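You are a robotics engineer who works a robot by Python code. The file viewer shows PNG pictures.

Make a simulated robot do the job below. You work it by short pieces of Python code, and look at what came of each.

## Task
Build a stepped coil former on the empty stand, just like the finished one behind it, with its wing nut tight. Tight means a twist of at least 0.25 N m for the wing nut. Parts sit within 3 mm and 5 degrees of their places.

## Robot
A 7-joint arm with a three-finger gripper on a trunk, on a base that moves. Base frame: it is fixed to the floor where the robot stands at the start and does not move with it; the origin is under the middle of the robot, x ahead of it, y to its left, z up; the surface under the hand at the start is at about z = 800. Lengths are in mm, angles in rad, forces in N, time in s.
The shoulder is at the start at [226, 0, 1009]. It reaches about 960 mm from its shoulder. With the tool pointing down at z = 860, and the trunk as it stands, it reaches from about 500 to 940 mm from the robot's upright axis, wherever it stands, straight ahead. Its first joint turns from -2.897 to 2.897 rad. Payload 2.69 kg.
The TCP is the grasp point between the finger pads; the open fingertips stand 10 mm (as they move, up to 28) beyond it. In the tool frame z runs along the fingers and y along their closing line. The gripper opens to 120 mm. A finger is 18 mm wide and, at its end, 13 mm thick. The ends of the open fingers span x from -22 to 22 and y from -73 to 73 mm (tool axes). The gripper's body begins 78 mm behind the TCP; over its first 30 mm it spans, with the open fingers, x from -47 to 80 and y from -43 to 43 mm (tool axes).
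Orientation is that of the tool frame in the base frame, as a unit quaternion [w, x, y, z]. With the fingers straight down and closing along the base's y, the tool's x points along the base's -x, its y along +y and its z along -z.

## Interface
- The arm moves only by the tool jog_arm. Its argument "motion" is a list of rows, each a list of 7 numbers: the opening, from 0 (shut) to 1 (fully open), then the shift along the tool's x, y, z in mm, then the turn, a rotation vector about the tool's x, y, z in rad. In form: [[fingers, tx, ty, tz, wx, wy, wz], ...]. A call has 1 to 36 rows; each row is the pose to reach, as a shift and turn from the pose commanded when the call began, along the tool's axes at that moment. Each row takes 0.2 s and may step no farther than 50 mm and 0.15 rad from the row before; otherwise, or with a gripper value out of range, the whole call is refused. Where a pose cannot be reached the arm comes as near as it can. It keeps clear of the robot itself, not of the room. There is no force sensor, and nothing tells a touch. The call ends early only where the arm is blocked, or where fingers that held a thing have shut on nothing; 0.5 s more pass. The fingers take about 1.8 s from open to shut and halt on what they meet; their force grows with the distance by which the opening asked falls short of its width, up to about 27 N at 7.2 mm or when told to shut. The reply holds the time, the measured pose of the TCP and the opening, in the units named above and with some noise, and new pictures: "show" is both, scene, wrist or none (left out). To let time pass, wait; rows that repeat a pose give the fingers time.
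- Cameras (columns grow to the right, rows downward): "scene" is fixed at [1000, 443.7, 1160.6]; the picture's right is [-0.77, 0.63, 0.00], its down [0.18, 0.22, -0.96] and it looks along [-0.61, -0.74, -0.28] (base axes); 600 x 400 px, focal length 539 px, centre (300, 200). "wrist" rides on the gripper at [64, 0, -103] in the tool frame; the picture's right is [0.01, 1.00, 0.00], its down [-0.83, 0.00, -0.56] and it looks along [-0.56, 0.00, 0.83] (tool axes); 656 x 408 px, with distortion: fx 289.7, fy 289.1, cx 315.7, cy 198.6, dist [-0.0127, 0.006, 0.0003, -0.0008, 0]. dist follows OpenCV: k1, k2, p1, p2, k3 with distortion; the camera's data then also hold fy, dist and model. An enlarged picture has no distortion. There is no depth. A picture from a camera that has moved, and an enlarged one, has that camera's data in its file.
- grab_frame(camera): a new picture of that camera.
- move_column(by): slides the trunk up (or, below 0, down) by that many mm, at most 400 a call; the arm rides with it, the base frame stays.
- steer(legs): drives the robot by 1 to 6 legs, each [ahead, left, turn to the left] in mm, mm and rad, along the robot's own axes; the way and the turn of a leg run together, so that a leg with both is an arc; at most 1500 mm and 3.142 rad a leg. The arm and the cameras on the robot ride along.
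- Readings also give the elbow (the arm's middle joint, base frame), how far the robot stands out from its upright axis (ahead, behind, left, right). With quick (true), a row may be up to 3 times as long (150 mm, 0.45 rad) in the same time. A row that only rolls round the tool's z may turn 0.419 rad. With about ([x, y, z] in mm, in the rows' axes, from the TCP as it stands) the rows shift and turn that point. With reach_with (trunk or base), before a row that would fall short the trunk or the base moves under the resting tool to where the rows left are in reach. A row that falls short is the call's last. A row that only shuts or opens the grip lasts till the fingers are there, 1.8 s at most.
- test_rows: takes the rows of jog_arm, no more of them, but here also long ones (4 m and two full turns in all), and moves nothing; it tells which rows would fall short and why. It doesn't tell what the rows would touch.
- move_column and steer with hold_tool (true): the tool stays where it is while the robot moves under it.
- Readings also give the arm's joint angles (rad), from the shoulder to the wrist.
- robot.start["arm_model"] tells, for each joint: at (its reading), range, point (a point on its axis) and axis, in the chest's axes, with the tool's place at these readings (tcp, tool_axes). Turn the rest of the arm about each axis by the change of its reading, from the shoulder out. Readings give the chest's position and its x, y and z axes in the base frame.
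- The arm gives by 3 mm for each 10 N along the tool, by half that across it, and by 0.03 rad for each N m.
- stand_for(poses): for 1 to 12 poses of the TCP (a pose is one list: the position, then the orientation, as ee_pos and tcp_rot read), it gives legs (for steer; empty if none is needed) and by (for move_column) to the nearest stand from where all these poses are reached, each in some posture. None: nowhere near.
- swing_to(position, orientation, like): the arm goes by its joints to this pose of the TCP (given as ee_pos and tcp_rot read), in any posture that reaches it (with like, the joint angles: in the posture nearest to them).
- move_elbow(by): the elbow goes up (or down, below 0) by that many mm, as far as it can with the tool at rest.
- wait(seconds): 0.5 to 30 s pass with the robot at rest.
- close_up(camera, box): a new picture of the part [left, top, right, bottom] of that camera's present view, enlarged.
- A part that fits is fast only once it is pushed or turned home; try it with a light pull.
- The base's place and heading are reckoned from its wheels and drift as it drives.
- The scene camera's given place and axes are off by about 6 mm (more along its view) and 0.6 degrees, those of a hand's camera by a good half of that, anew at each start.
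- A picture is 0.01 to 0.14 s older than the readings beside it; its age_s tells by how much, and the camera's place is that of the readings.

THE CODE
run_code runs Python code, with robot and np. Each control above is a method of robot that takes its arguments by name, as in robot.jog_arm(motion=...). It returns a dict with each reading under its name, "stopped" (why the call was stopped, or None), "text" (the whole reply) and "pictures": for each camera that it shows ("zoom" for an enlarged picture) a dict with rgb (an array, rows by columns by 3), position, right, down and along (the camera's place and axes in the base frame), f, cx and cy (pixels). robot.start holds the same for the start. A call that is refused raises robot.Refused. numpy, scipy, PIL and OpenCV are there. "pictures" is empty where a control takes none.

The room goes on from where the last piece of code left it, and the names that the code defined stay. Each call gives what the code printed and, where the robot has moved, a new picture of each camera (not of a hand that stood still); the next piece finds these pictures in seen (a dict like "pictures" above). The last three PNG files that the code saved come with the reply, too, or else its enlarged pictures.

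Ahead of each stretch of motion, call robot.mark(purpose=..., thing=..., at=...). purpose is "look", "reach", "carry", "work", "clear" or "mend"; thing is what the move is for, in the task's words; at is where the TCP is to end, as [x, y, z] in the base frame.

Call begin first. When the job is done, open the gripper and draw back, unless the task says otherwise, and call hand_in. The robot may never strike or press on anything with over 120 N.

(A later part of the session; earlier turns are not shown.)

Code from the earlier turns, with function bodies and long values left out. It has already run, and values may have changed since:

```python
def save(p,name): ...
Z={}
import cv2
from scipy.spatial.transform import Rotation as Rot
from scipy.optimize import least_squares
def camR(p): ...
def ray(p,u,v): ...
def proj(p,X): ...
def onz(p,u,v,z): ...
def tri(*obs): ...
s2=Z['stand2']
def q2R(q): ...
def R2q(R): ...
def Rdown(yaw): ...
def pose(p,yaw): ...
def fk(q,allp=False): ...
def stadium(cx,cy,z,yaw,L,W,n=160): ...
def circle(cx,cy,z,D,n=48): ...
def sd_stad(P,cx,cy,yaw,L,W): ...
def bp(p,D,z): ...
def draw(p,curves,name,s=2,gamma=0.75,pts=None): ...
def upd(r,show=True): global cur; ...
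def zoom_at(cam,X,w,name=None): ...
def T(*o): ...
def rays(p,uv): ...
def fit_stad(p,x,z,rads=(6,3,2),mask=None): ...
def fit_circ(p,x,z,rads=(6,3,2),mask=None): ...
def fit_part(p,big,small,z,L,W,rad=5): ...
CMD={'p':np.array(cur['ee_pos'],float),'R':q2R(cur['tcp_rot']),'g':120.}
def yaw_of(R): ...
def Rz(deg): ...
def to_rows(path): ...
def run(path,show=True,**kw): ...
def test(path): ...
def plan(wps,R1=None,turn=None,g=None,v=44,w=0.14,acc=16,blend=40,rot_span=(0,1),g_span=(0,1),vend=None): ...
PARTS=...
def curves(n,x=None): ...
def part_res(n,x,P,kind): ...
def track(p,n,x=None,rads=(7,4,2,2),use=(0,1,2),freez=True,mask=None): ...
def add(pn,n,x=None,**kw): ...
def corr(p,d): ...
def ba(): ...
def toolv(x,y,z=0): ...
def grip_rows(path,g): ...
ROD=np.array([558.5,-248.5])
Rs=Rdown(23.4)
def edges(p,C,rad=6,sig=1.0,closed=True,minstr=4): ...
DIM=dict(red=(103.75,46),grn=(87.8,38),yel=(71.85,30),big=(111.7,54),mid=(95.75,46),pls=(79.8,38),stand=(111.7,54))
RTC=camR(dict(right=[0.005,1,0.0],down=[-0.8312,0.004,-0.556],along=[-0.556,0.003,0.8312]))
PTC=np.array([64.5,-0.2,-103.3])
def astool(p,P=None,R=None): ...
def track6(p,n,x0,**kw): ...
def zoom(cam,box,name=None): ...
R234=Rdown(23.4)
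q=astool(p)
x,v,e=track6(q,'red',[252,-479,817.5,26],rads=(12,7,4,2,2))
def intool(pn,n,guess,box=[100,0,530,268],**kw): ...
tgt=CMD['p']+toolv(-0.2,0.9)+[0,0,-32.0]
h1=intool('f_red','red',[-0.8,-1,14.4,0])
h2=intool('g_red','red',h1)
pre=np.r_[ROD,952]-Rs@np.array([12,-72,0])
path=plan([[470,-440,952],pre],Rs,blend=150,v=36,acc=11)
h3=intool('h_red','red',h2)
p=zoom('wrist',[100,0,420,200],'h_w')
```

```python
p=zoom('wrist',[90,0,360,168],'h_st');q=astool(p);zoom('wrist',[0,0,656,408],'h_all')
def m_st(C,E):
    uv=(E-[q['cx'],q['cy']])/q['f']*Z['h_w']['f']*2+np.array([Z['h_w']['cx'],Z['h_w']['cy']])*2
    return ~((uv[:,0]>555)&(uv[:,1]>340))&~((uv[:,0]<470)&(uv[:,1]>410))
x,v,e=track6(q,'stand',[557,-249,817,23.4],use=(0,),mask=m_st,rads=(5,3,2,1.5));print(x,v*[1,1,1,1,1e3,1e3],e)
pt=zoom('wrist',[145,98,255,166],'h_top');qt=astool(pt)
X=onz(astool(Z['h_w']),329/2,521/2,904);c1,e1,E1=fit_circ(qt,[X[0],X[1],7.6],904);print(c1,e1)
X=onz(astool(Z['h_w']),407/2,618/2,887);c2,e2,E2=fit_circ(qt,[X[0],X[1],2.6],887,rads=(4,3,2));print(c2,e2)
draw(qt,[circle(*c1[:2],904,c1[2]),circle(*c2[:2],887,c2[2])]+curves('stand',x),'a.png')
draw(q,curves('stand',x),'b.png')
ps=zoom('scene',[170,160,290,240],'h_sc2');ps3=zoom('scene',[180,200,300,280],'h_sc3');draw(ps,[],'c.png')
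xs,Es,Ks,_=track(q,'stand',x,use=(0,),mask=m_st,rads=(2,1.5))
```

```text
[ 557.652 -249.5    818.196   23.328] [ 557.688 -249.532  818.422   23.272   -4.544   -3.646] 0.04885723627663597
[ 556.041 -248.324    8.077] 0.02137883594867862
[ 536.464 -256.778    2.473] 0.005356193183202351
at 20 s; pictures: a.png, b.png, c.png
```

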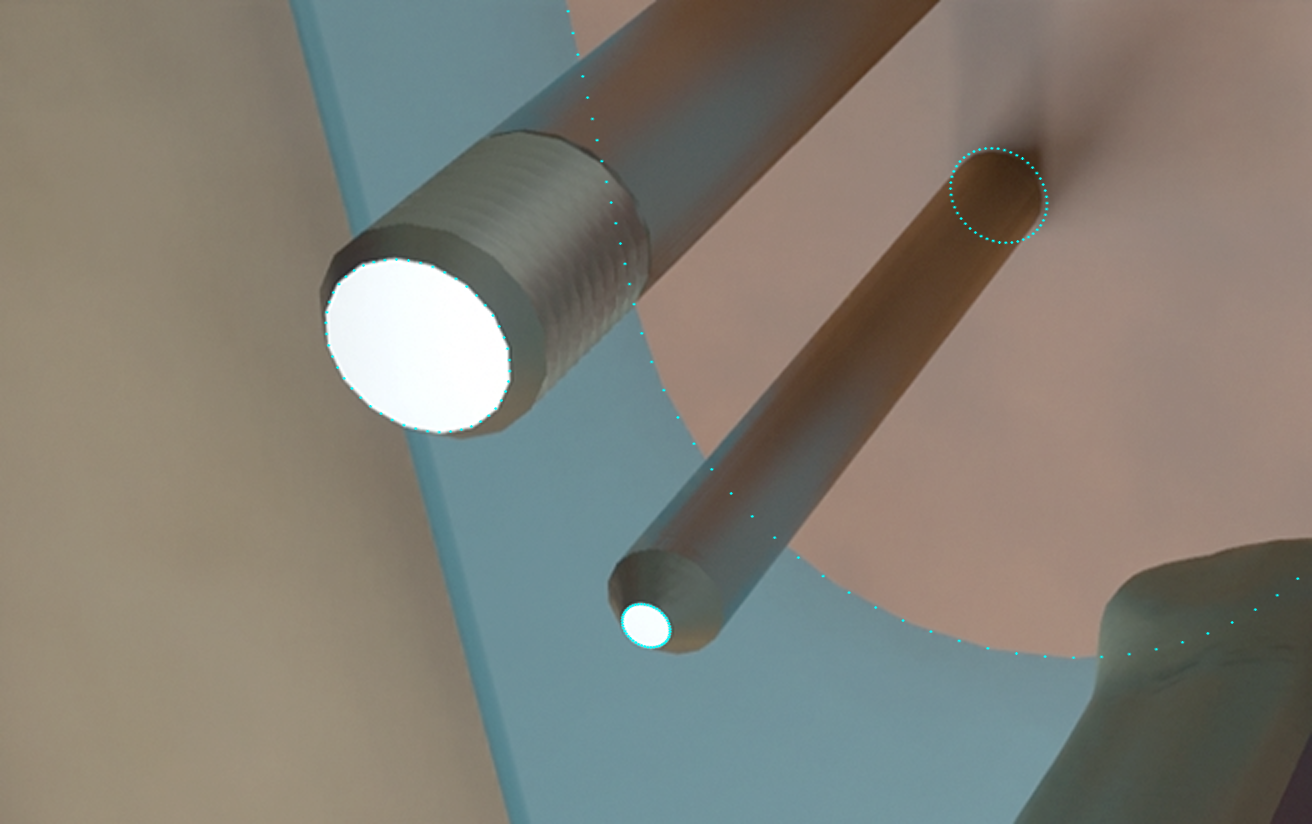

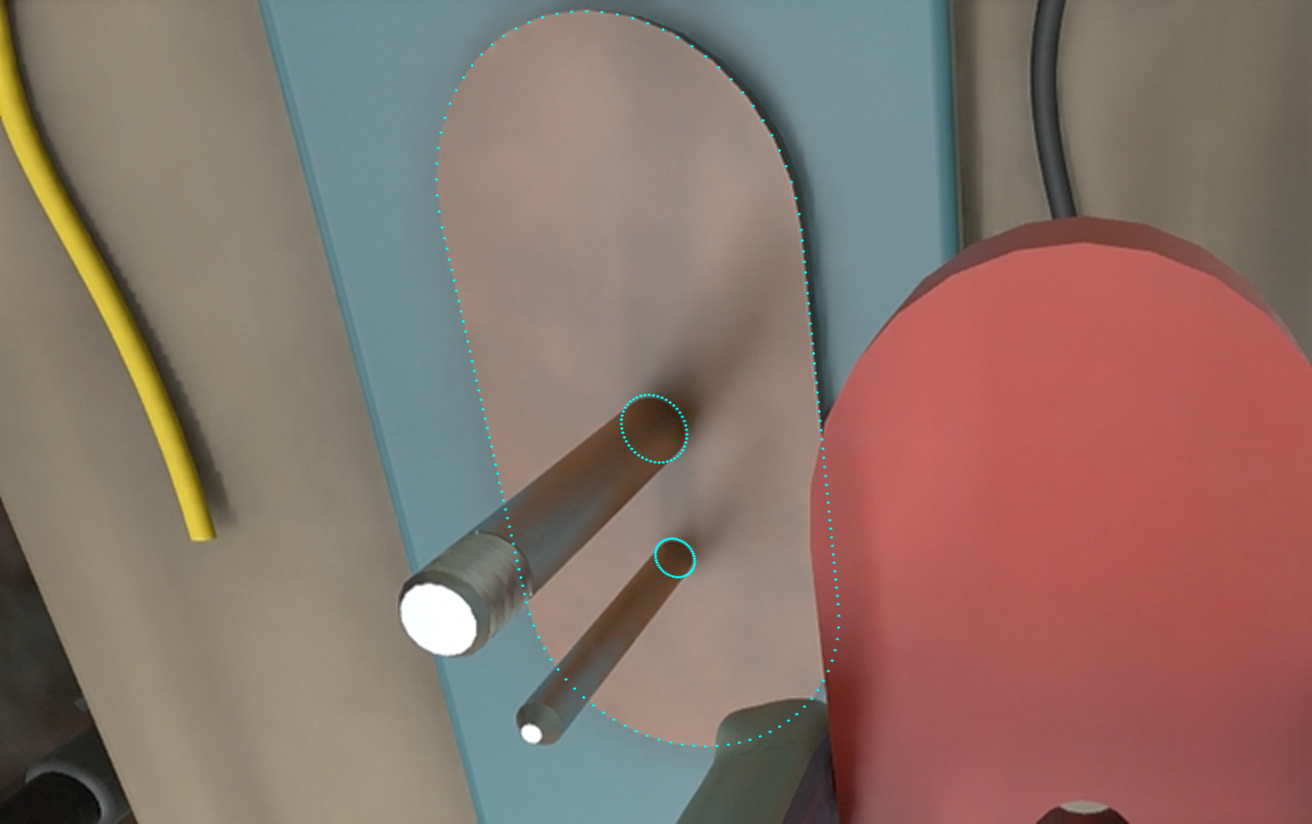

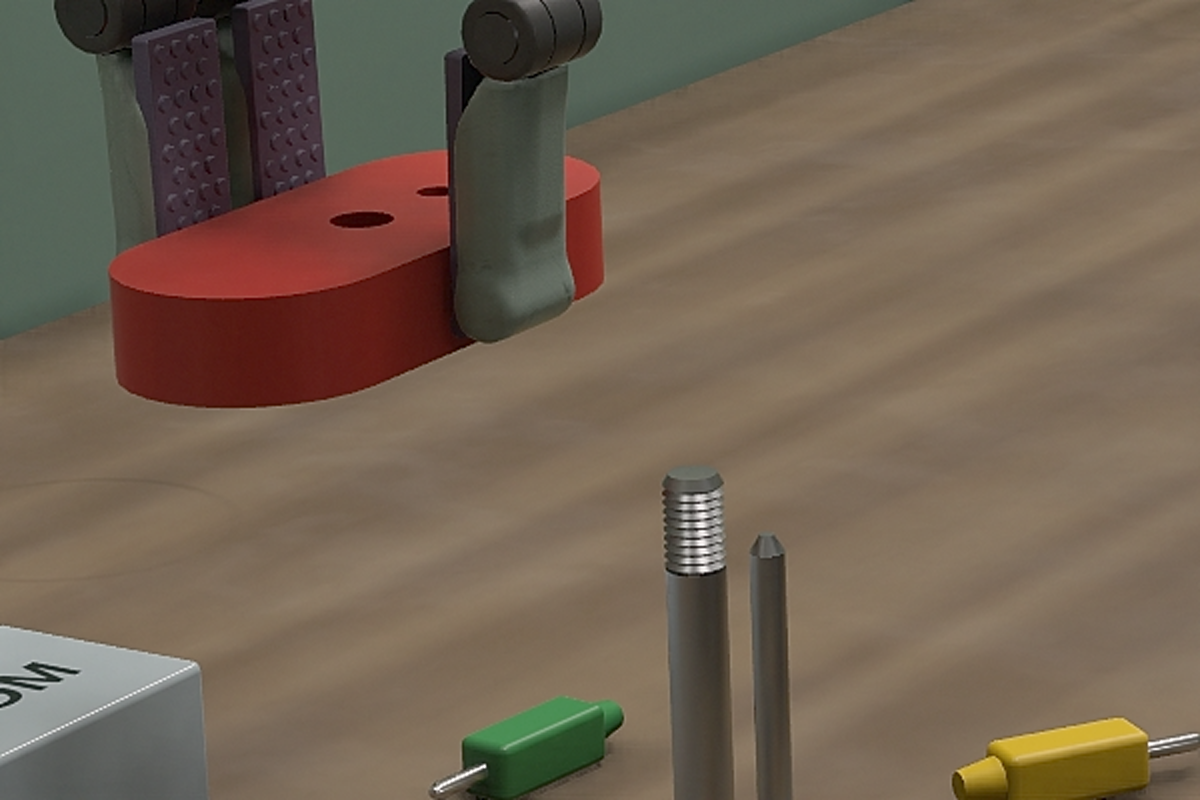

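```python
ST=np.array([557.7,-249.5,818.]);SY=23.3;sx=np.array([np.cos(np.radians(SY)),np.sin(np.radians(SY)),0]);sy=np.array([-sx[1],sx[0],0]);PIN=ST-21*sx
def normals(uv):
    t=np.gradient(uv,axis=0);t/=np.linalg.norm(t,axis=1)[:,None]+1e-9;return np.c_[-t[:,1],t[:,0]]
def gfit(model,x0,scale,prior=None,rads=(6,4,2.5,1.5,1.5),minstr=2.0,verbose=False):
    """model(x) -> list of (picture, 3D curve, keep mask or function or None)"""
    x=np.array(x0,float)
    for rad in rads:
        M=[]
        for p,C,m in model(x):
            E,ok=edges(p,C,rad,closed=False,minstr=minstr);uv=proj(p,C)
            if callable(m): ok&=m(uv)
            elif m is not None: ok&=m
            M.append((E,ok,normals(uv)))
        def f(x,split=False):
            out=[((proj(p,C)-E)*n).sum(1)[ok] for (p,C,_),(E,ok,n) in zip(model(x),M)]
            if split: return out
            r=np.concatenate(out);c=max(0.4,rad/5);r=np.sign(r)*c*np.sqrt(np.log1p((r/c)**2))/0.6
            return np.r_[r,prior(x)] if prior else r
        r=least_squares(f,x,x_scale=scale);x=r.x
    sd=np.sqrt(np.diag(np.linalg.pinv(r.jac.T@r.jac)))
    if verbose: print([(len(o),round(float(np.median(abs(o))),2) if len(o) else None) for o in f(x,True)])
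    return x,sd
def prep(p):
    edges(p,circle(*ST,10));return p
def hand_curves(pw,n,h,thick=None):
    """curves of a held part, placed by the (corrected) hand camera pw"""
    Rt=camR(pw)@RTC.T;Pt=pw['position']-Rt@PTC;R0=Rdown(0)
    Rl=Rot.from_rotvec([h[4]/1e3,h[5]/1e3,0]).as_matrix();c=np.array([h[0],-h[1],-h[2]])
    cs=curves(n,[0,0,0,h[3]])
    if thick: cs+=[c_-[0,0,thick] for c_ in cs]
    return [Pt+((C@Rl.T+c)@R0)@Rt.T for C in cs]
for n in ('h_st','h_top','h_sc2','h_sc3'): prep(Z[n])
q=astool(Z['h_st']);qt=astool(Z['h_top'])
# first guess for the scene camera from clicked points
Xp=np.array([ST+[0,0,87],PIN+[0,0,71],ST,PIN,hand_curves(q,'red',h3)[1].mean(0)])
def f0(d):
    a=proj(corr(ps,d),Xp[[0,1,4]])-np.array([(693,473),(767,536),(361.5,219.5)])/2
    b=proj(corr(s2,d),Xp[[2,3]])-np.array([(511,582),(580,539)])/2
    return np.r_[a.ravel(),b.ravel(),d[:3]/6,d[3:]/0.01]
r0=least_squares(f0,np.zeros(6),x_scale=[5,5,5,.01,.01,.01]);print(r0.x,r0.fun)
def box_mask(*boxes,s=2):
    def m(uv):
        ok=np.ones(len(uv),bool)
        for l,t,r,b in boxes: ok&=~((uv[:,0]*s>l)&(uv[:,0]*s<r)&(uv[:,1]*s>t)&(uv[:,1]*s<b))
        return ok
    return m
def sil(p,c,D,z0,z1,n=20):
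    d=(c-p['position'])[:2];d=d/np.linalg.norm(d);nn=np.array([-d[1],d[0]])
    return [np.c_[np.tile(c[:2]+s*nn*D/2,(n,1)),np.linspace(z0,z1,n)] for s in (-1,1)]
def facing(p,C):
    t=np.gradient(C,axis=0);nn=np.c_[t[:,1],-t[:,0]];nn/=np.linalg.norm(nn,axis=1)[:,None];d=(p['position']-C)[:,:2];d/=np.linalg.norm(d,axis=1)[:,None];return (nn*d).sum(1)
def model(x):
    w=corr(q,x[:6]);wt=corr(qt,x[:6]);a=corr(ps,x[6:12]);b=corr(ps3,x[6:12]);H1,H2,D1,D2,D3,D4=x[12:]
    pl=stadium(*ST,SY,*DIM['stand']);t1_=circle(*ST[:2],818+H1,D1);t2_=circle(*PIN[:2],818+H2,D2,24)
    hc=hand_curves(w,'red',h3,18)
    out=[(w,pl,lambda uv:m_st(None,uv)),(wt,t1_,None),(wt,t2_,None),(b,pl,box_mask((570,400,700,520))),(a,t1_,facing(a,t1_)<-0.3),(a,t2_,facing(a,t2_)<-0.5),
         (a,hc[0],box_mask((435,0,585,400))),(a,hc[1],None),(a,hc[3],lambda uv:box_mask((435,0,585,400))(uv)&(facing(a,hc[3])>0.2))]
    out+=[(b,C,None) for C in sil(b,ST,D3,825,885)+sil(b,PIN,D4,825,882)]
    return out
x0=np.r_[np.zeros(6),r0.x,87,71,8,2.4,10,6]
x,sd=gfit(model,x0,[1,1,1,.003,.003,.003]*2+[1]*6,lambda x:np.r_[x[:3]/3,x[3:6]/.01,x[6:9]/8,x[9:12]/.01],rads=(8,6,4,2.5,1.5,1.5),verbose=True)
print(x[:6]*[1,1,1,1e3,1e3,1e3],x[6:12]*[1,1,1,1e3,1e3,1e3],x[12:]);print(sd)
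DS=x[6:12].copy();DWh=x[:6].copy();H1,H2=x[12:14];DROD,DPIN=x[16:18]
w=corr(q,DWh);hc=hand_curves(w,'red',h3,18);print('hole top',hc[1].mean(0),'bottom',hc[4].mean(0),'small',hc[5].mean(0))
Rt=camR(w)@RTC.T;print('tool',w['position']-Rt@PTC,CMD['p'],Rt[:,2],yaw_of(Rt))
M=model(x);draw(corr(ps,DS),[m[1] for m in M],'a.png');draw(corr(ps3,DS),[m[1] for m in M],'b.png');draw(corr(qt,DWh),[m[1] for m in M[:3]],'c.png',s=1)
```

```text
[-3.13   5.005 -6.526  0.005  0.005  0.01 ] [-1.094  1.652 -0.872 -0.212  0.753 -1.704  0.727  0.209  0.507  0.043 -0.522  0.834 -1.088  0.457  0.529  1.013]
[(93, 0.11), (41, 0.33), (24, 0.05), (147, 0.07), (14, 0.66), (1, 1.39), (114, 0.09), (48, 0.11), (45, 0.11), (19, 0.09), (20, 0.1), (20, 0.12), (20, 0.12)]
[ 1.384 -1.002  0.393 -1.661 -3.794 -5.57 ] [-2.307 -0.525 -9.265 -0.891  4.333  4.299] [86.26  71.404  9.919  2.437  9.748  5.829]
[0.149 0.096 0.098 0.    0.001 0.001 1.058 0.584 0.494 0.001 0.001 0.001 0.081 0.074 0.026 0.027 0.068 0.069]
hole top [ 575.835 -319.169  936.833] bottom [ 575.794 -319.135  918.834] small [ 556.529 -327.493  918.862]
tool [ 576.848 -319.992  951.226] [ 576.082 -319.344  952.   ] [-0.004  0.005 -1.   ] 23.544673059816812
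at 20 s; pictures: a.png, b.png, c.png
```

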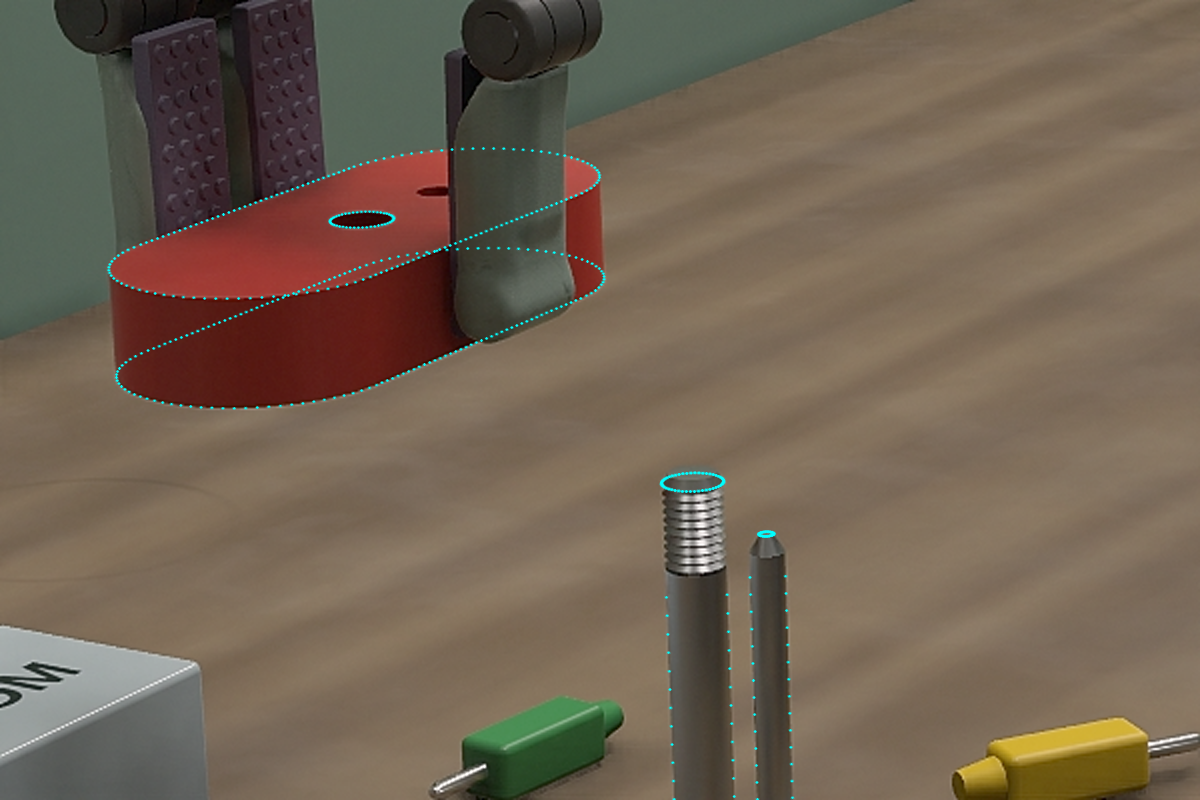

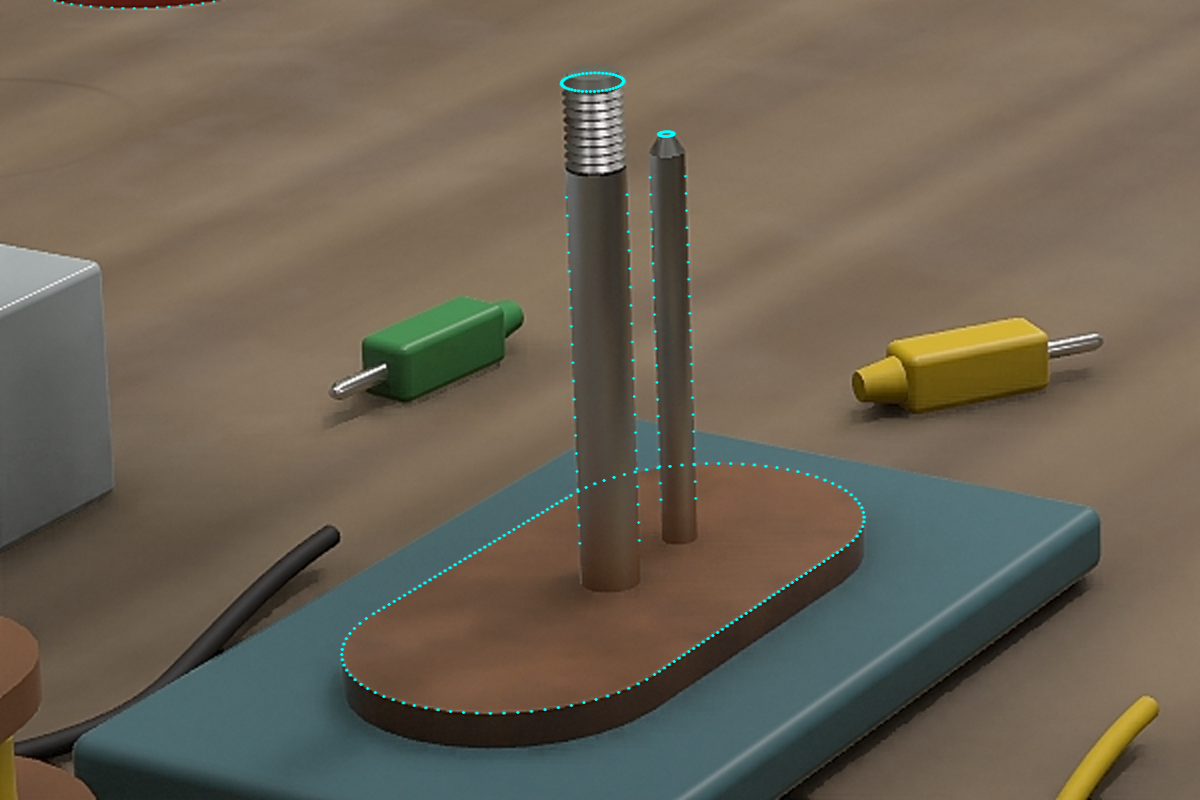

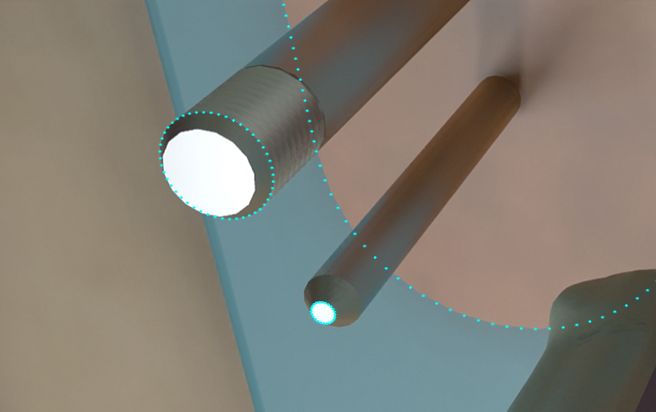

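```python
x0=x.copy();x0[12]=87.6;x0[14]=7.9
x,sd=gfit(model,x0,[1,1,1,.003,.003,.003]*2+[1]*6,lambda x:np.r_[x[:3]/3,x[3:6]/.01,x[6:9]/8,x[9:12]/.01],rads=(4,2.5,1.5,1.5),verbose=True)
print(x[:6]*[1,1,1,1e3,1e3,1e3],x[6:12]*[1,1,1,1e3,1e3,1e3],x[12:])
DS=x[6:12].copy();DWh=x[:6].copy();H1,H2=x[12:14];DROD,DPIN=x[16:18]
w=corr(q,DWh);hc=hand_curves(w,'red',h3,18);hb=hc[4].mean(0);hs=hc[5].mean(0);print('bottom',hb,'yaw',np.degrees(np.arctan2(*(hb-hs)[1::-1])))
tgt=CMD['p']+(ST+[0,0,H1+4.5]-hb);print(tgt)
run(plan([tgt+[0,0,5],tgt],blend=15,acc=9))
pw=zoom('wrist',[170,0,470,187],'i_w');zoom('wrist',[0,0,656,408],'i_all')
psc=zoom('scene',[180,165,300,245],'i_sc')
w=corr(astool(pw),DWh);hc=hand_curves(w,'red',h3,18)
draw(w,[stadium(*ST,SY,*DIM['stand'])],'a.png');draw(corr(psc,DS),hc[:2]+[circle(*ST[:2],818+H1,7.9)],'b.png')
```

```text
[(93, 0.14), (48, 0.17), (24, 0.05), (147, 0.05), (20, 0.14), (2, 0.97), (114, 0.1), (48, 0.1), (45, 0.11), (19, 0.08), (20, 0.11), (20, 0.15), (20, 0.11)]
[ 1.589 -1.083  0.359 -2.071 -4.621 -5.556] [-1.917 -1.016 -9.578 -1.31   3.881  3.561] [87.937 71.344  7.963  2.439  9.751  5.829]
bottom [ 575.855 -319.198  918.846] yaw 23.427476843350654
[ 557.927 -249.646  943.591]
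t 21.3 pos [558.0, -251.3, 944.6] yaw 23.54 z [-0.001  0.004 -1.   ] gap 46.1 q [-1.391, 1.813, 1.304, 1.843, -1.881, -1.758, 1.511] elbow [406.6, 67.9, 1102.6] chest [39.1, -61.0, 1007.6] stopped None
at 21 s; pictures: scene, wrist, a.png, b.png
```

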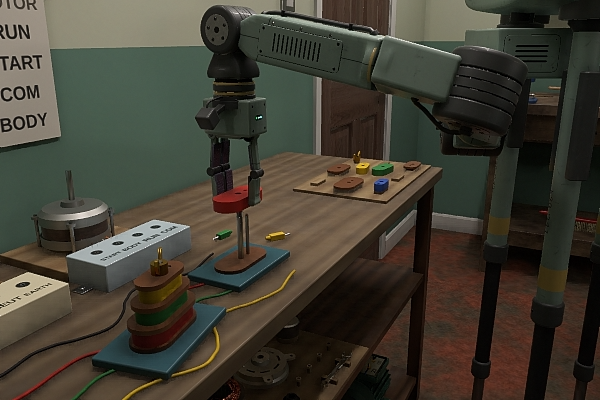

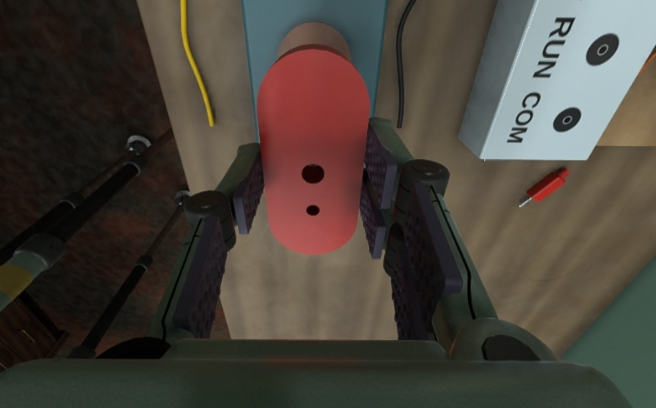

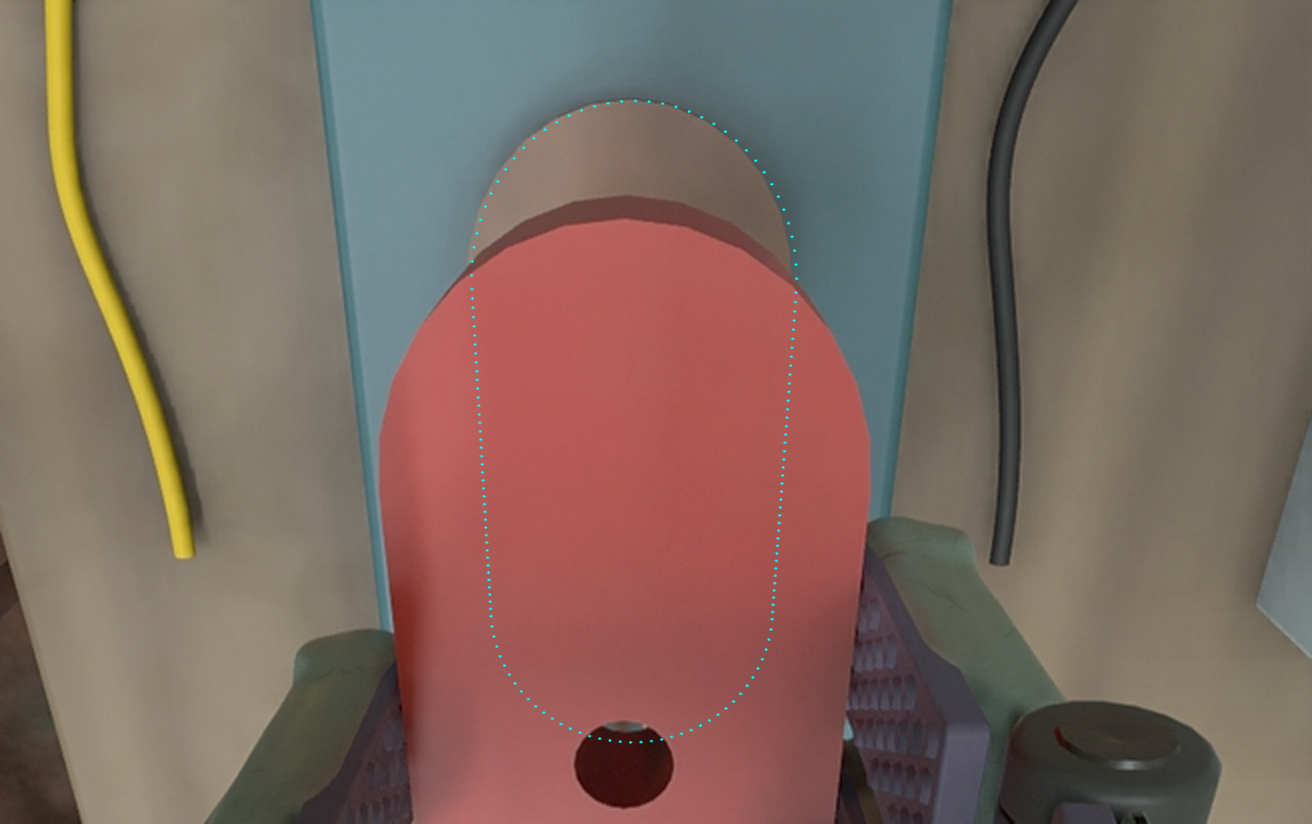

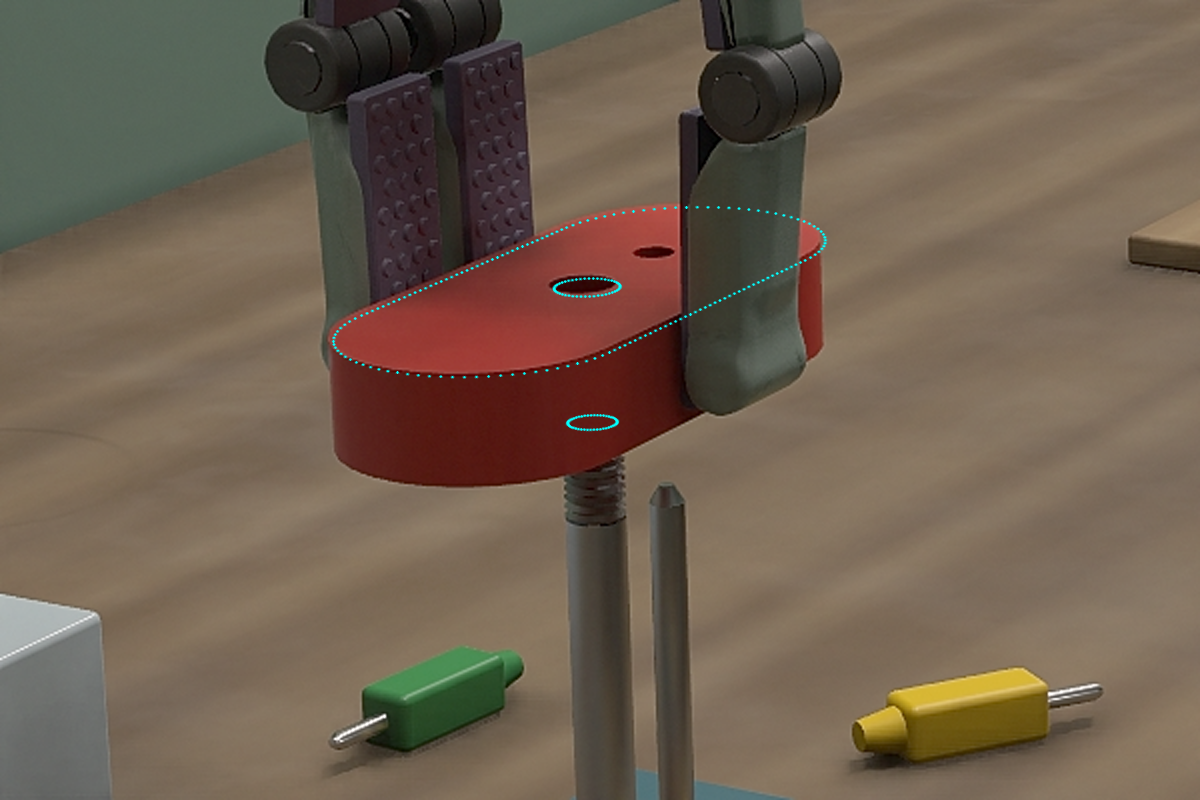

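```python
def hull_mask(p,P,margin=3):
    h=cv2.convexHull(proj(p,P).astype(np.float32))
    return lambda uv:np.array([cv2.pointPolygonTest(h,(float(u),float(v)),True)<-margin for u,v in uv])
def toolbox(w,xr,yr,zr):
    Rt=camR(w)@RTC.T;Pt=w['position']-Rt@PTC
    return Pt+np.array([[a,b,c] for a in xr for b in yr for c in zr])@Rt.T
DW=DWh.copy()
def locate(tag,n,h,thick,below,zb,d0=None,rads=(8,5,3,2,1.5),pics=True):
    d0=DW if d0 is None else d0
    pw=prep(zoom('wrist',[215,0,415,125],tag+'_w'));q=astool(pw);hc=hand_curves(corr(q,d0),n,h,thick)
    a=corr(prep(zoom_at('scene',hc[1].mean(0)-[0,0,8],110,tag+'_sc')),DS)
    w0_=corr(q,d0);W=DIM[n][1]/2
    Rt=camR(w0_)@RTC.T;near=np.sign((a['position']-CMD['p'])@Rt[:,1])
    fm=hull_mask(a,toolbox(w0_,(-12,10) if near<0 else (-25,23),(near*W-1,near*(W+15)-1),(-30,31)))
    pl=stadium(ST[0],ST[1],zb,SY,*DIM[below],n=320)
    m1=hull_mask(w0_,np.r_[hc[0],hc[3]],6)(proj(w0_,pl))&((pl-ST)@Rt[:,0]>0)
    ms=[fm(proj(a,hc[0])),fm(proj(a,hc[1])),fm(proj(a,hc[2])),fm(proj(a,hc[3]))&(facing(a,hc[3])>0.2)]
    def model(x):
        w=corr(q,x);hc=hand_curves(w,n,h,thick)
        return [(w,pl,m1)]+[(a,hc[i],ms[i]) for i in range(4)]
    x,sd=gfit(model,d0,[1,1,1,.003,.003,.003],lambda x:np.r_[(x-d0)[:3]/3,(x-d0)[3:]/.004],rads=rads,verbose=True)
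    w=corr(q,x);hc=hand_curves(w,n,h,thick);ht=hc[1].mean(0);hb=hc[4].mean(0);hs=hc[5].mean(0);yw=np.degrees(np.arctan2(*(hb-hs)[1::-1]));ax=(ht-hb)/thick
    print('corr',x*[1,1,1,1e3,1e3,1e3],'sd',sd*[1,1,1,1e3,1e3,1e3]);print('hole bottom - rod base',hb-ST,'yaw err %.2f'%(yw-SY),'axis',ax)
    if pics: draw(w,[pl[m1]],'a.png',s=1);draw(a,hc[:4],'b.png')
    return hb,yw,ax,x
h4=intool('i_red','red',h3)
hb,yw,ax,DW=locate('i','red',h4,18,'stand',818)
```

```text
i_red red in tool xyz,yaw(ccw),tilt [-0.596 -1.063 14.426 -0.121 -3.838 -0.466] res 0.050
[(71, 0.22), (102, 0.12), (48, 0.11), (30, 0.15), (43, 0.1)]
corr [ 2.503 -0.924 -0.088 -2.597 -4.984 -5.651] sd [0.122 0.1   0.062 0.516 1.065 1.444]
hole bottom - rod base [ 0.374 -0.785 92.907] yaw err 0.09 axis [ 0.003 -0.002  1.   ]
at 21 s; pictures: a.png, b.png
```

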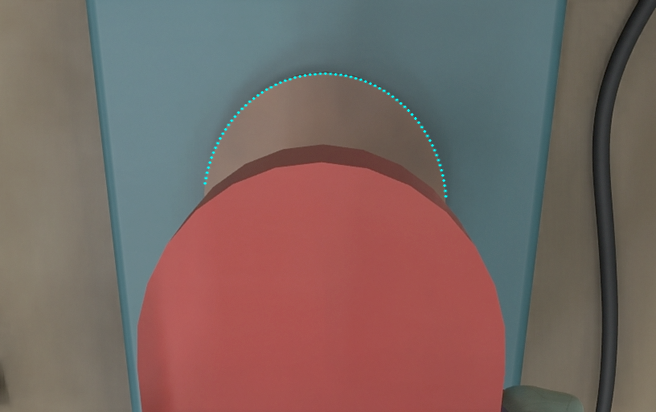

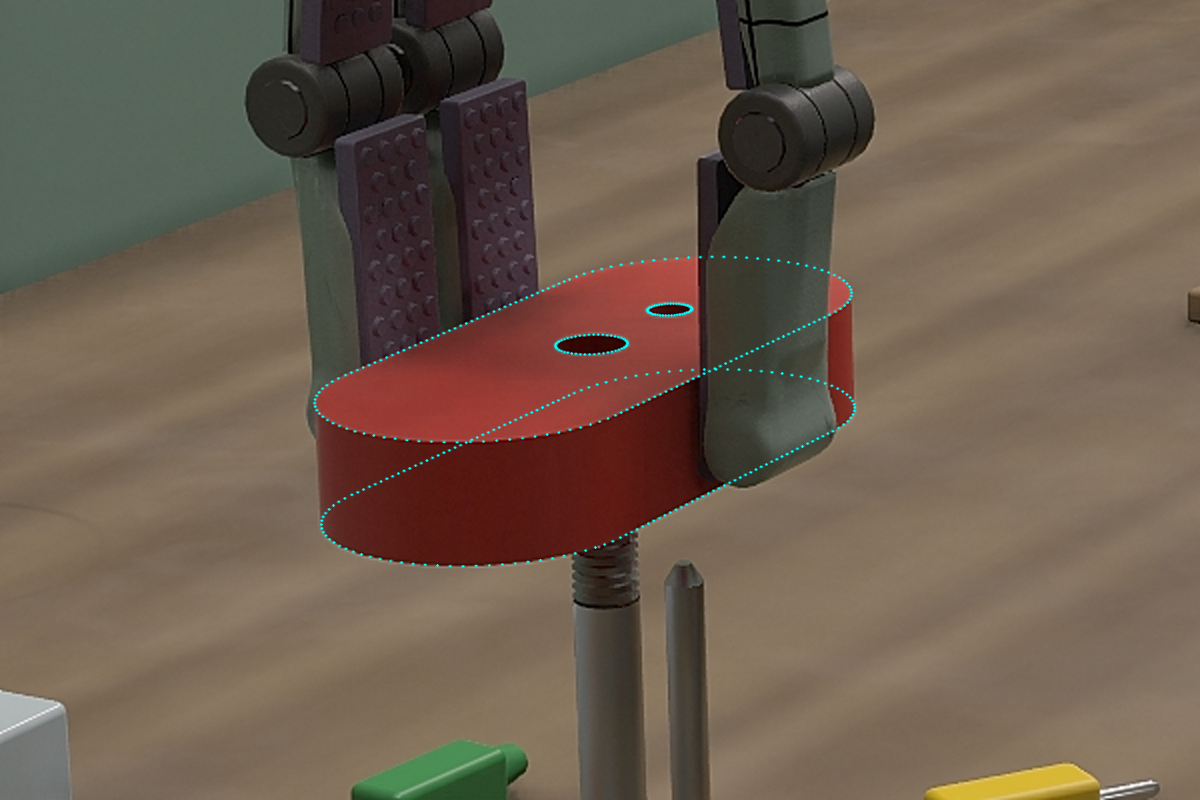

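```python
def thread_path(hb,yw,zs,ax=None):
    """zs: heights of the part's underside above the stand's plate"""
    d=ST-hb;R=Rz(SY-yw)@CMD['R']
    if ax is not None: R=Rot.from_rotvec(np.cross(ax,[0,0,1])).as_matrix()@R
    off=CMD['R'].T@(hb-CMD['p'])
    return [(ST+[0,0,z]-R@off,R,CMD['g']) for z in zs]
run(thread_path(hb,yw,[91,89,87,85,82,78,74]))
h5=intool('j_red','red',h4)
hb,yw,ax,DW=locate('j','red',h5,18,'stand',818)
```

```text
t 23.0 pos [557.5, -249.9, 923.5] yaw 23.54 z [-0.001  0.004 -1.   ] gap 46.1 q [-1.396, 1.78, 1.328, 1.869, -1.847, -1.738, 1.504] elbow [407.1, 73.0, 1089.2] chest [39.0, -61.0, 1007.6] stopped None
j_red red in tool xyz,yaw(ccw),tilt [-0.582 -1.066 14.41  -0.113 -3.317 -0.562] res 0.049
[(69, 0.26), (102, 0.12), (48, 0.09), (29, 0.15), (43, 0.06)]
corr [ 2.216 -2.015  0.806 -2.312 -4.293 -7.226] sd [0.122 0.099 0.059 0.547 1.058 1.401]
hole bottom - rod base [ 0.331  0.396 72.647] yaw err 0.10 axis [ 0.003 -0.003  1.   ]
at 23 s; pictures: scene, wrist, a.png, b.png
```

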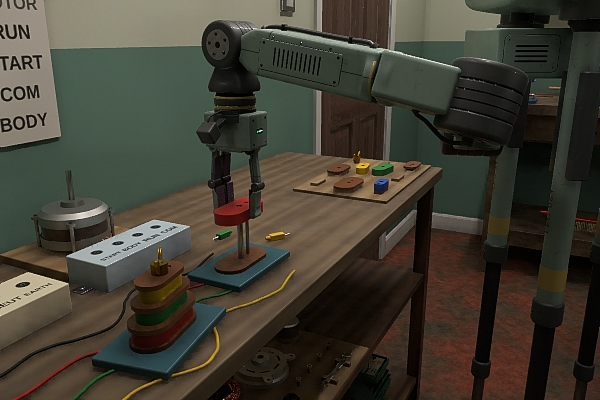

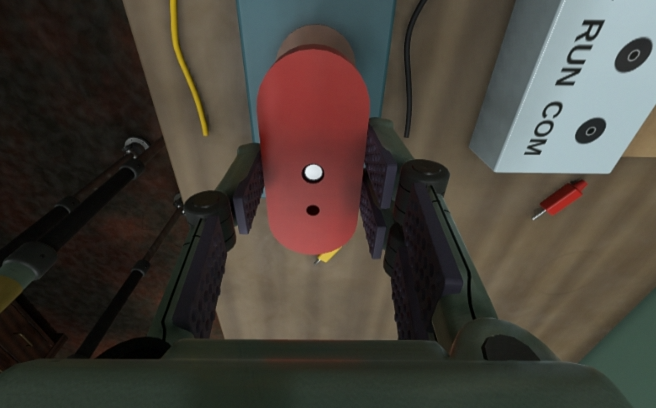

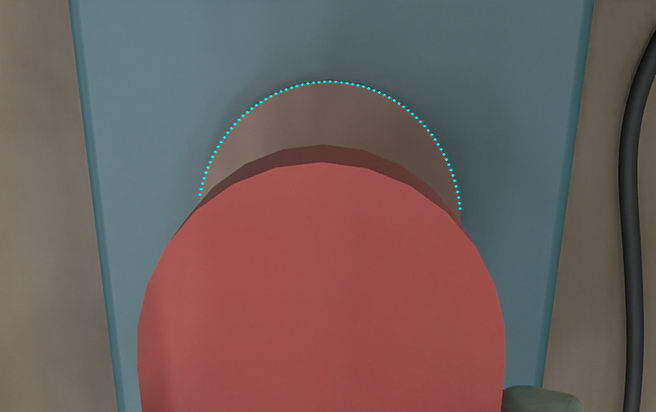

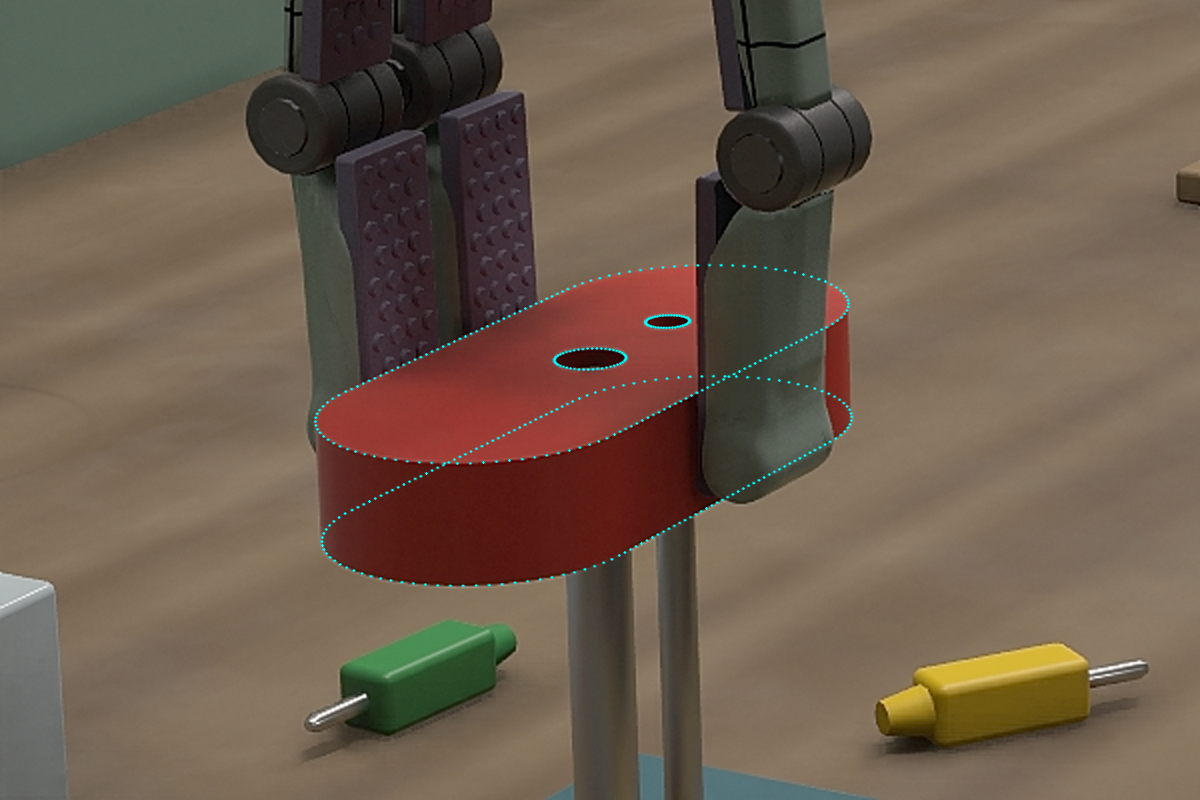

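```python
hb2=hb.copy();hb2[:2]=ST[:2]+0.7*(hb[:2]-ST[:2])
run(thread_path(hb2,yw,[70,66,60,51,40,29,19,11,5,2,0.4]))
h6=intool('k_red','red',h5,use=(0,))
hb,yw,ax,DWk=locate('k','red',h6,18,'stand',818,rads=(6,4,3,2,1.5))
```

```text
t 25.5 pos [557.6, -248.8, 852.0] yaw 23.54 z [-0.001  0.004 -1.   ] gap 46.1 q [-1.41, 1.7, 1.45, 1.936, -1.735, -1.641, 1.487] elbow [410.7, 79.1, 1060.3] chest [39.1, -61.0, 1008.1] stopped None
k_red red in tool xyz,yaw(ccw),tilt [-0.569 -1.066 14.37  -0.063 -3.441 -2.069] res 0.060
[(80, 0.35), (92, 0.07), (29, 0.2), (18, 0.1), (43, 0.09)]
corr [ 1.485 -1.361 -0.462 -2.11  -1.833 -8.109] sd [0.15  0.108 0.042 0.805 1.243 1.518]
hole bottom - rod base [0.157 0.558 1.842] yaw err 0.17 axis [ 0.001 -0.002  1.   ]
at 25 s; pictures: scene, wrist, a.png, b.png
```

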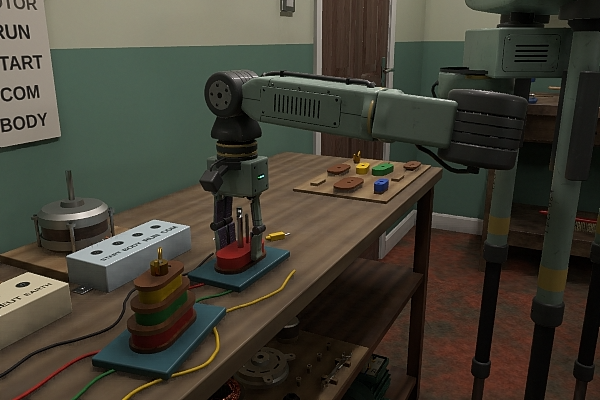

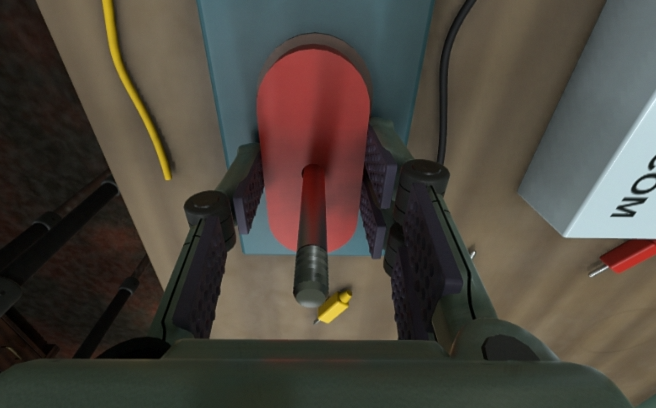

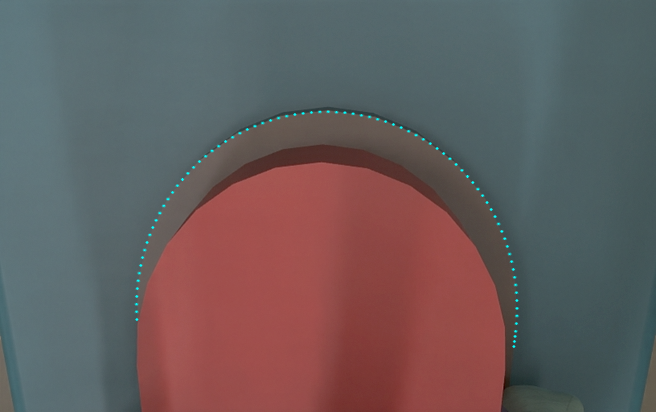

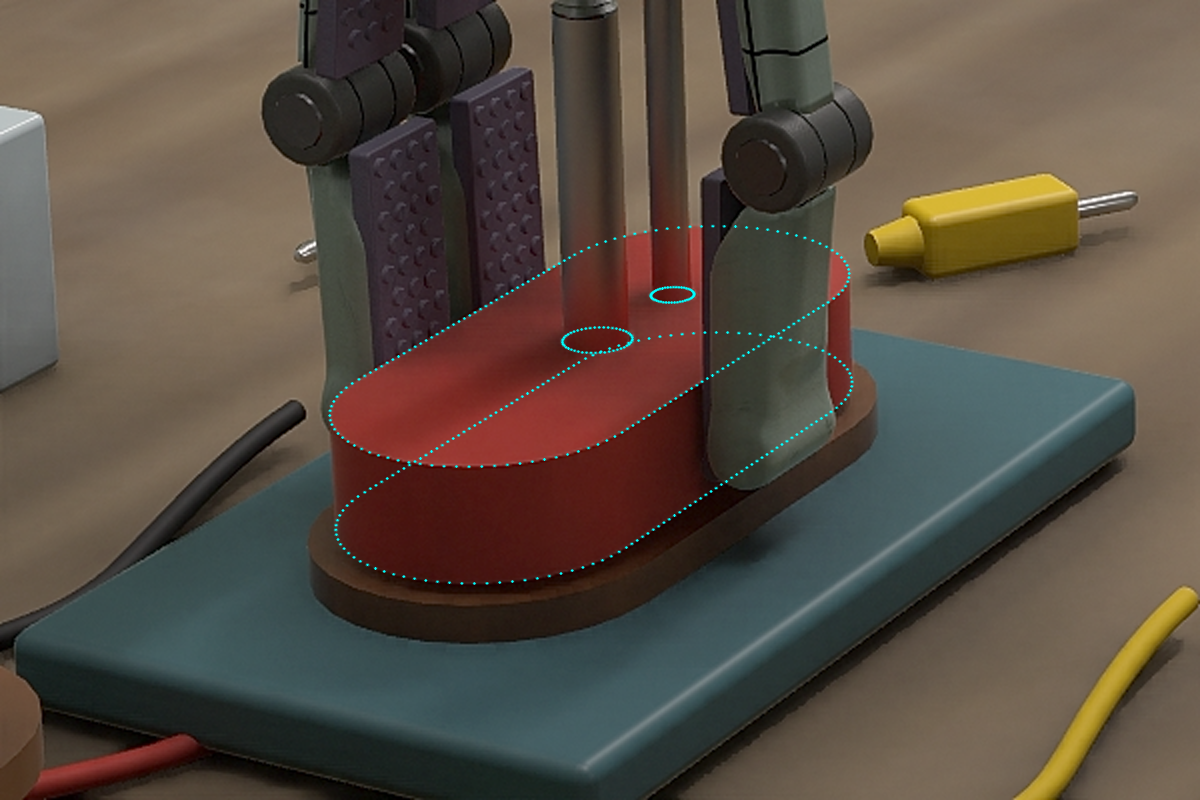

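```python
seat=CMD['p']+[-0.1,-0.3,-1.9]
run([(seat,CMD['R'],0)],show=False)
robot.mark(purpose='clear',thing='red block',at=[557.5,-249.5,950])
run([(seat,CMD['R'],60)],show=False)
def go_tray(n,yaw,g,zt,turn=None,via=[400,-530,955],ztop=965,off=(0,0),**kw):
    x=PARTS[n];R=Rdown(yaw);hov=np.array([x[0],x[1],x[2]+zt])+R@np.array([0.6+off[0],1.0+off[1],0])
    return plan([np.r_[CMD['p'][:2],ztop],via,np.r_[hov[:2],hov[2]+45],hov],R,turn=turn,g=g,blend=[22,250,40],rot_span=(0.14,0.92),g_span=(0.0,0.5),acc=13,**kw)
def checked(path):
    t=robot.test_rows(motion=to_rows(path))['text'];print(len(path),t);assert t.startswith('every');return path
path=checked(go_tray('big',23.3,70,44))
robot.mark(purpose='reach',thing='large plate',at=[83,-482,837])
run(path)
hh=intool('l_big','big',[-0.6,-1,44,0],rads=(12,7,4,2,2))
p=zoom_at('scene',ST+[0,0,30],110,'l_st');draw(corr(p,DS),curves('red',[*ST[:2],836,SY]),'a.png',s=1)
p=zoom_at('scene',[83,-482,835],100,'l_sc');draw(p,[],'b.png')
```

```text
21 every row is in reach
t 31.3 pos [84.0, -484.1, 864.6] yaw 23.54 z [-0.002 -0.    -1.   ] gap 68.3 q [-0.23, 1.881, 1.436, 2.264, -1.895, -1.471, -0.012] elbow [403.4, -315.3, 1124.7] chest [40.1, -61.3, 1008.2] stopped None
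l_big big in tool xyz,yaw(ccw),tilt [-2.365 -1.889 43.63  -0.143  0.482 -2.149] res 0.066
at 31 s; pictures: scene, wrist, a.png, b.png
```

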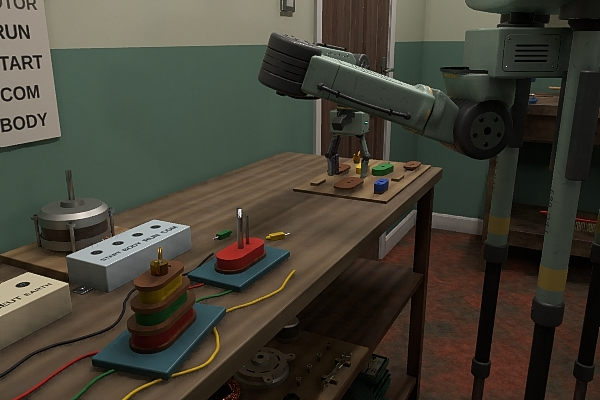

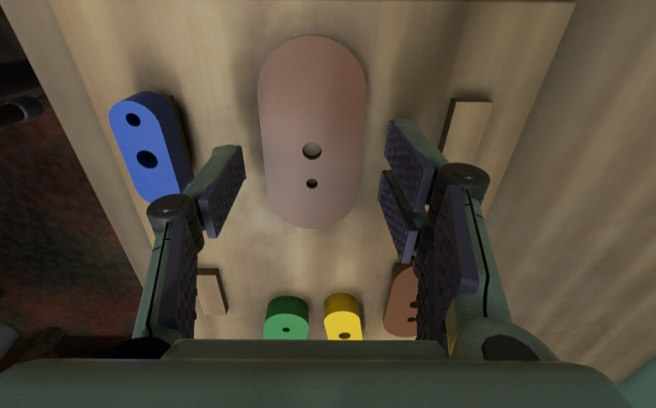

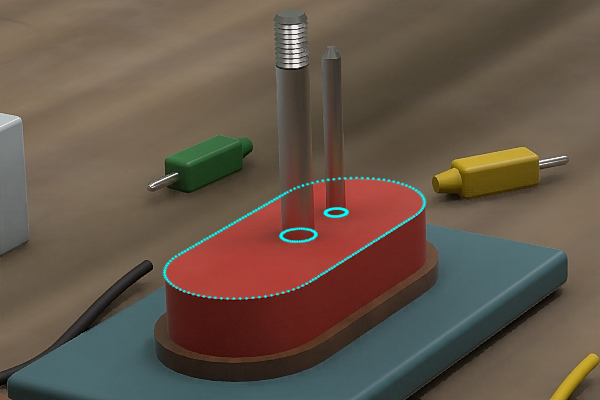

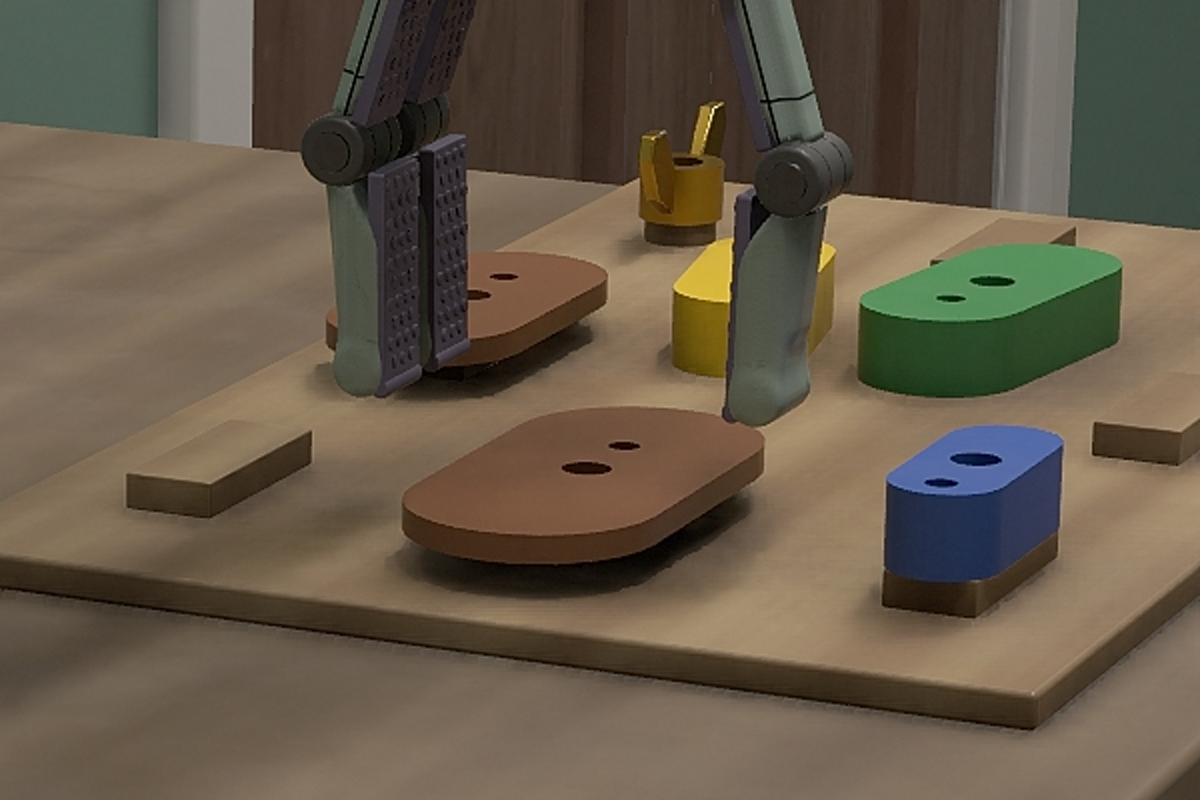

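```python
def pick(hh,ztop,want=(-0.6,-1.05),yaw0=0,g=0,gpre=None):
    R=Rz(hh[3]-yaw0)@CMD['R'];c=CMD['p']+toolv(*hh[:3]);tgt=c-R@np.array([*want,ztop])
    path=plan([np.r_[tgt[:2],CMD['p'][2]-8],tgt],R,g=gpre,blend=6,acc=8,rot_span=(0,0.5))
    run(grip_rows(path,g))
pick(hh,17.8)
h1=intool('m_big','big',[-0.6,-1,17.8,0],rads=(10,7,4,2,2))
p=zoom_at('scene',[83,-482,835],100,'m_sc');draw(p,[],'b.png')
```

```text
t 33.5 pos [82.4, -484.6, 837.9] yaw 22.96 z [-0.002  0.002 -1.   ] gap 54.1 q [-0.215, 1.848, 1.497, 2.278, -1.831, -1.443, -0.023] elbow [402.2, -318.8, 1109.2] chest [40.1, -61.3, 1008.2] stopped None
m_big big in tool xyz,yaw(ccw),tilt [-0.648 -1.081 18.147  0.098 -4.886 -2.954] res 0.073
at 34 s; pictures: scene, wrist, b.png
```

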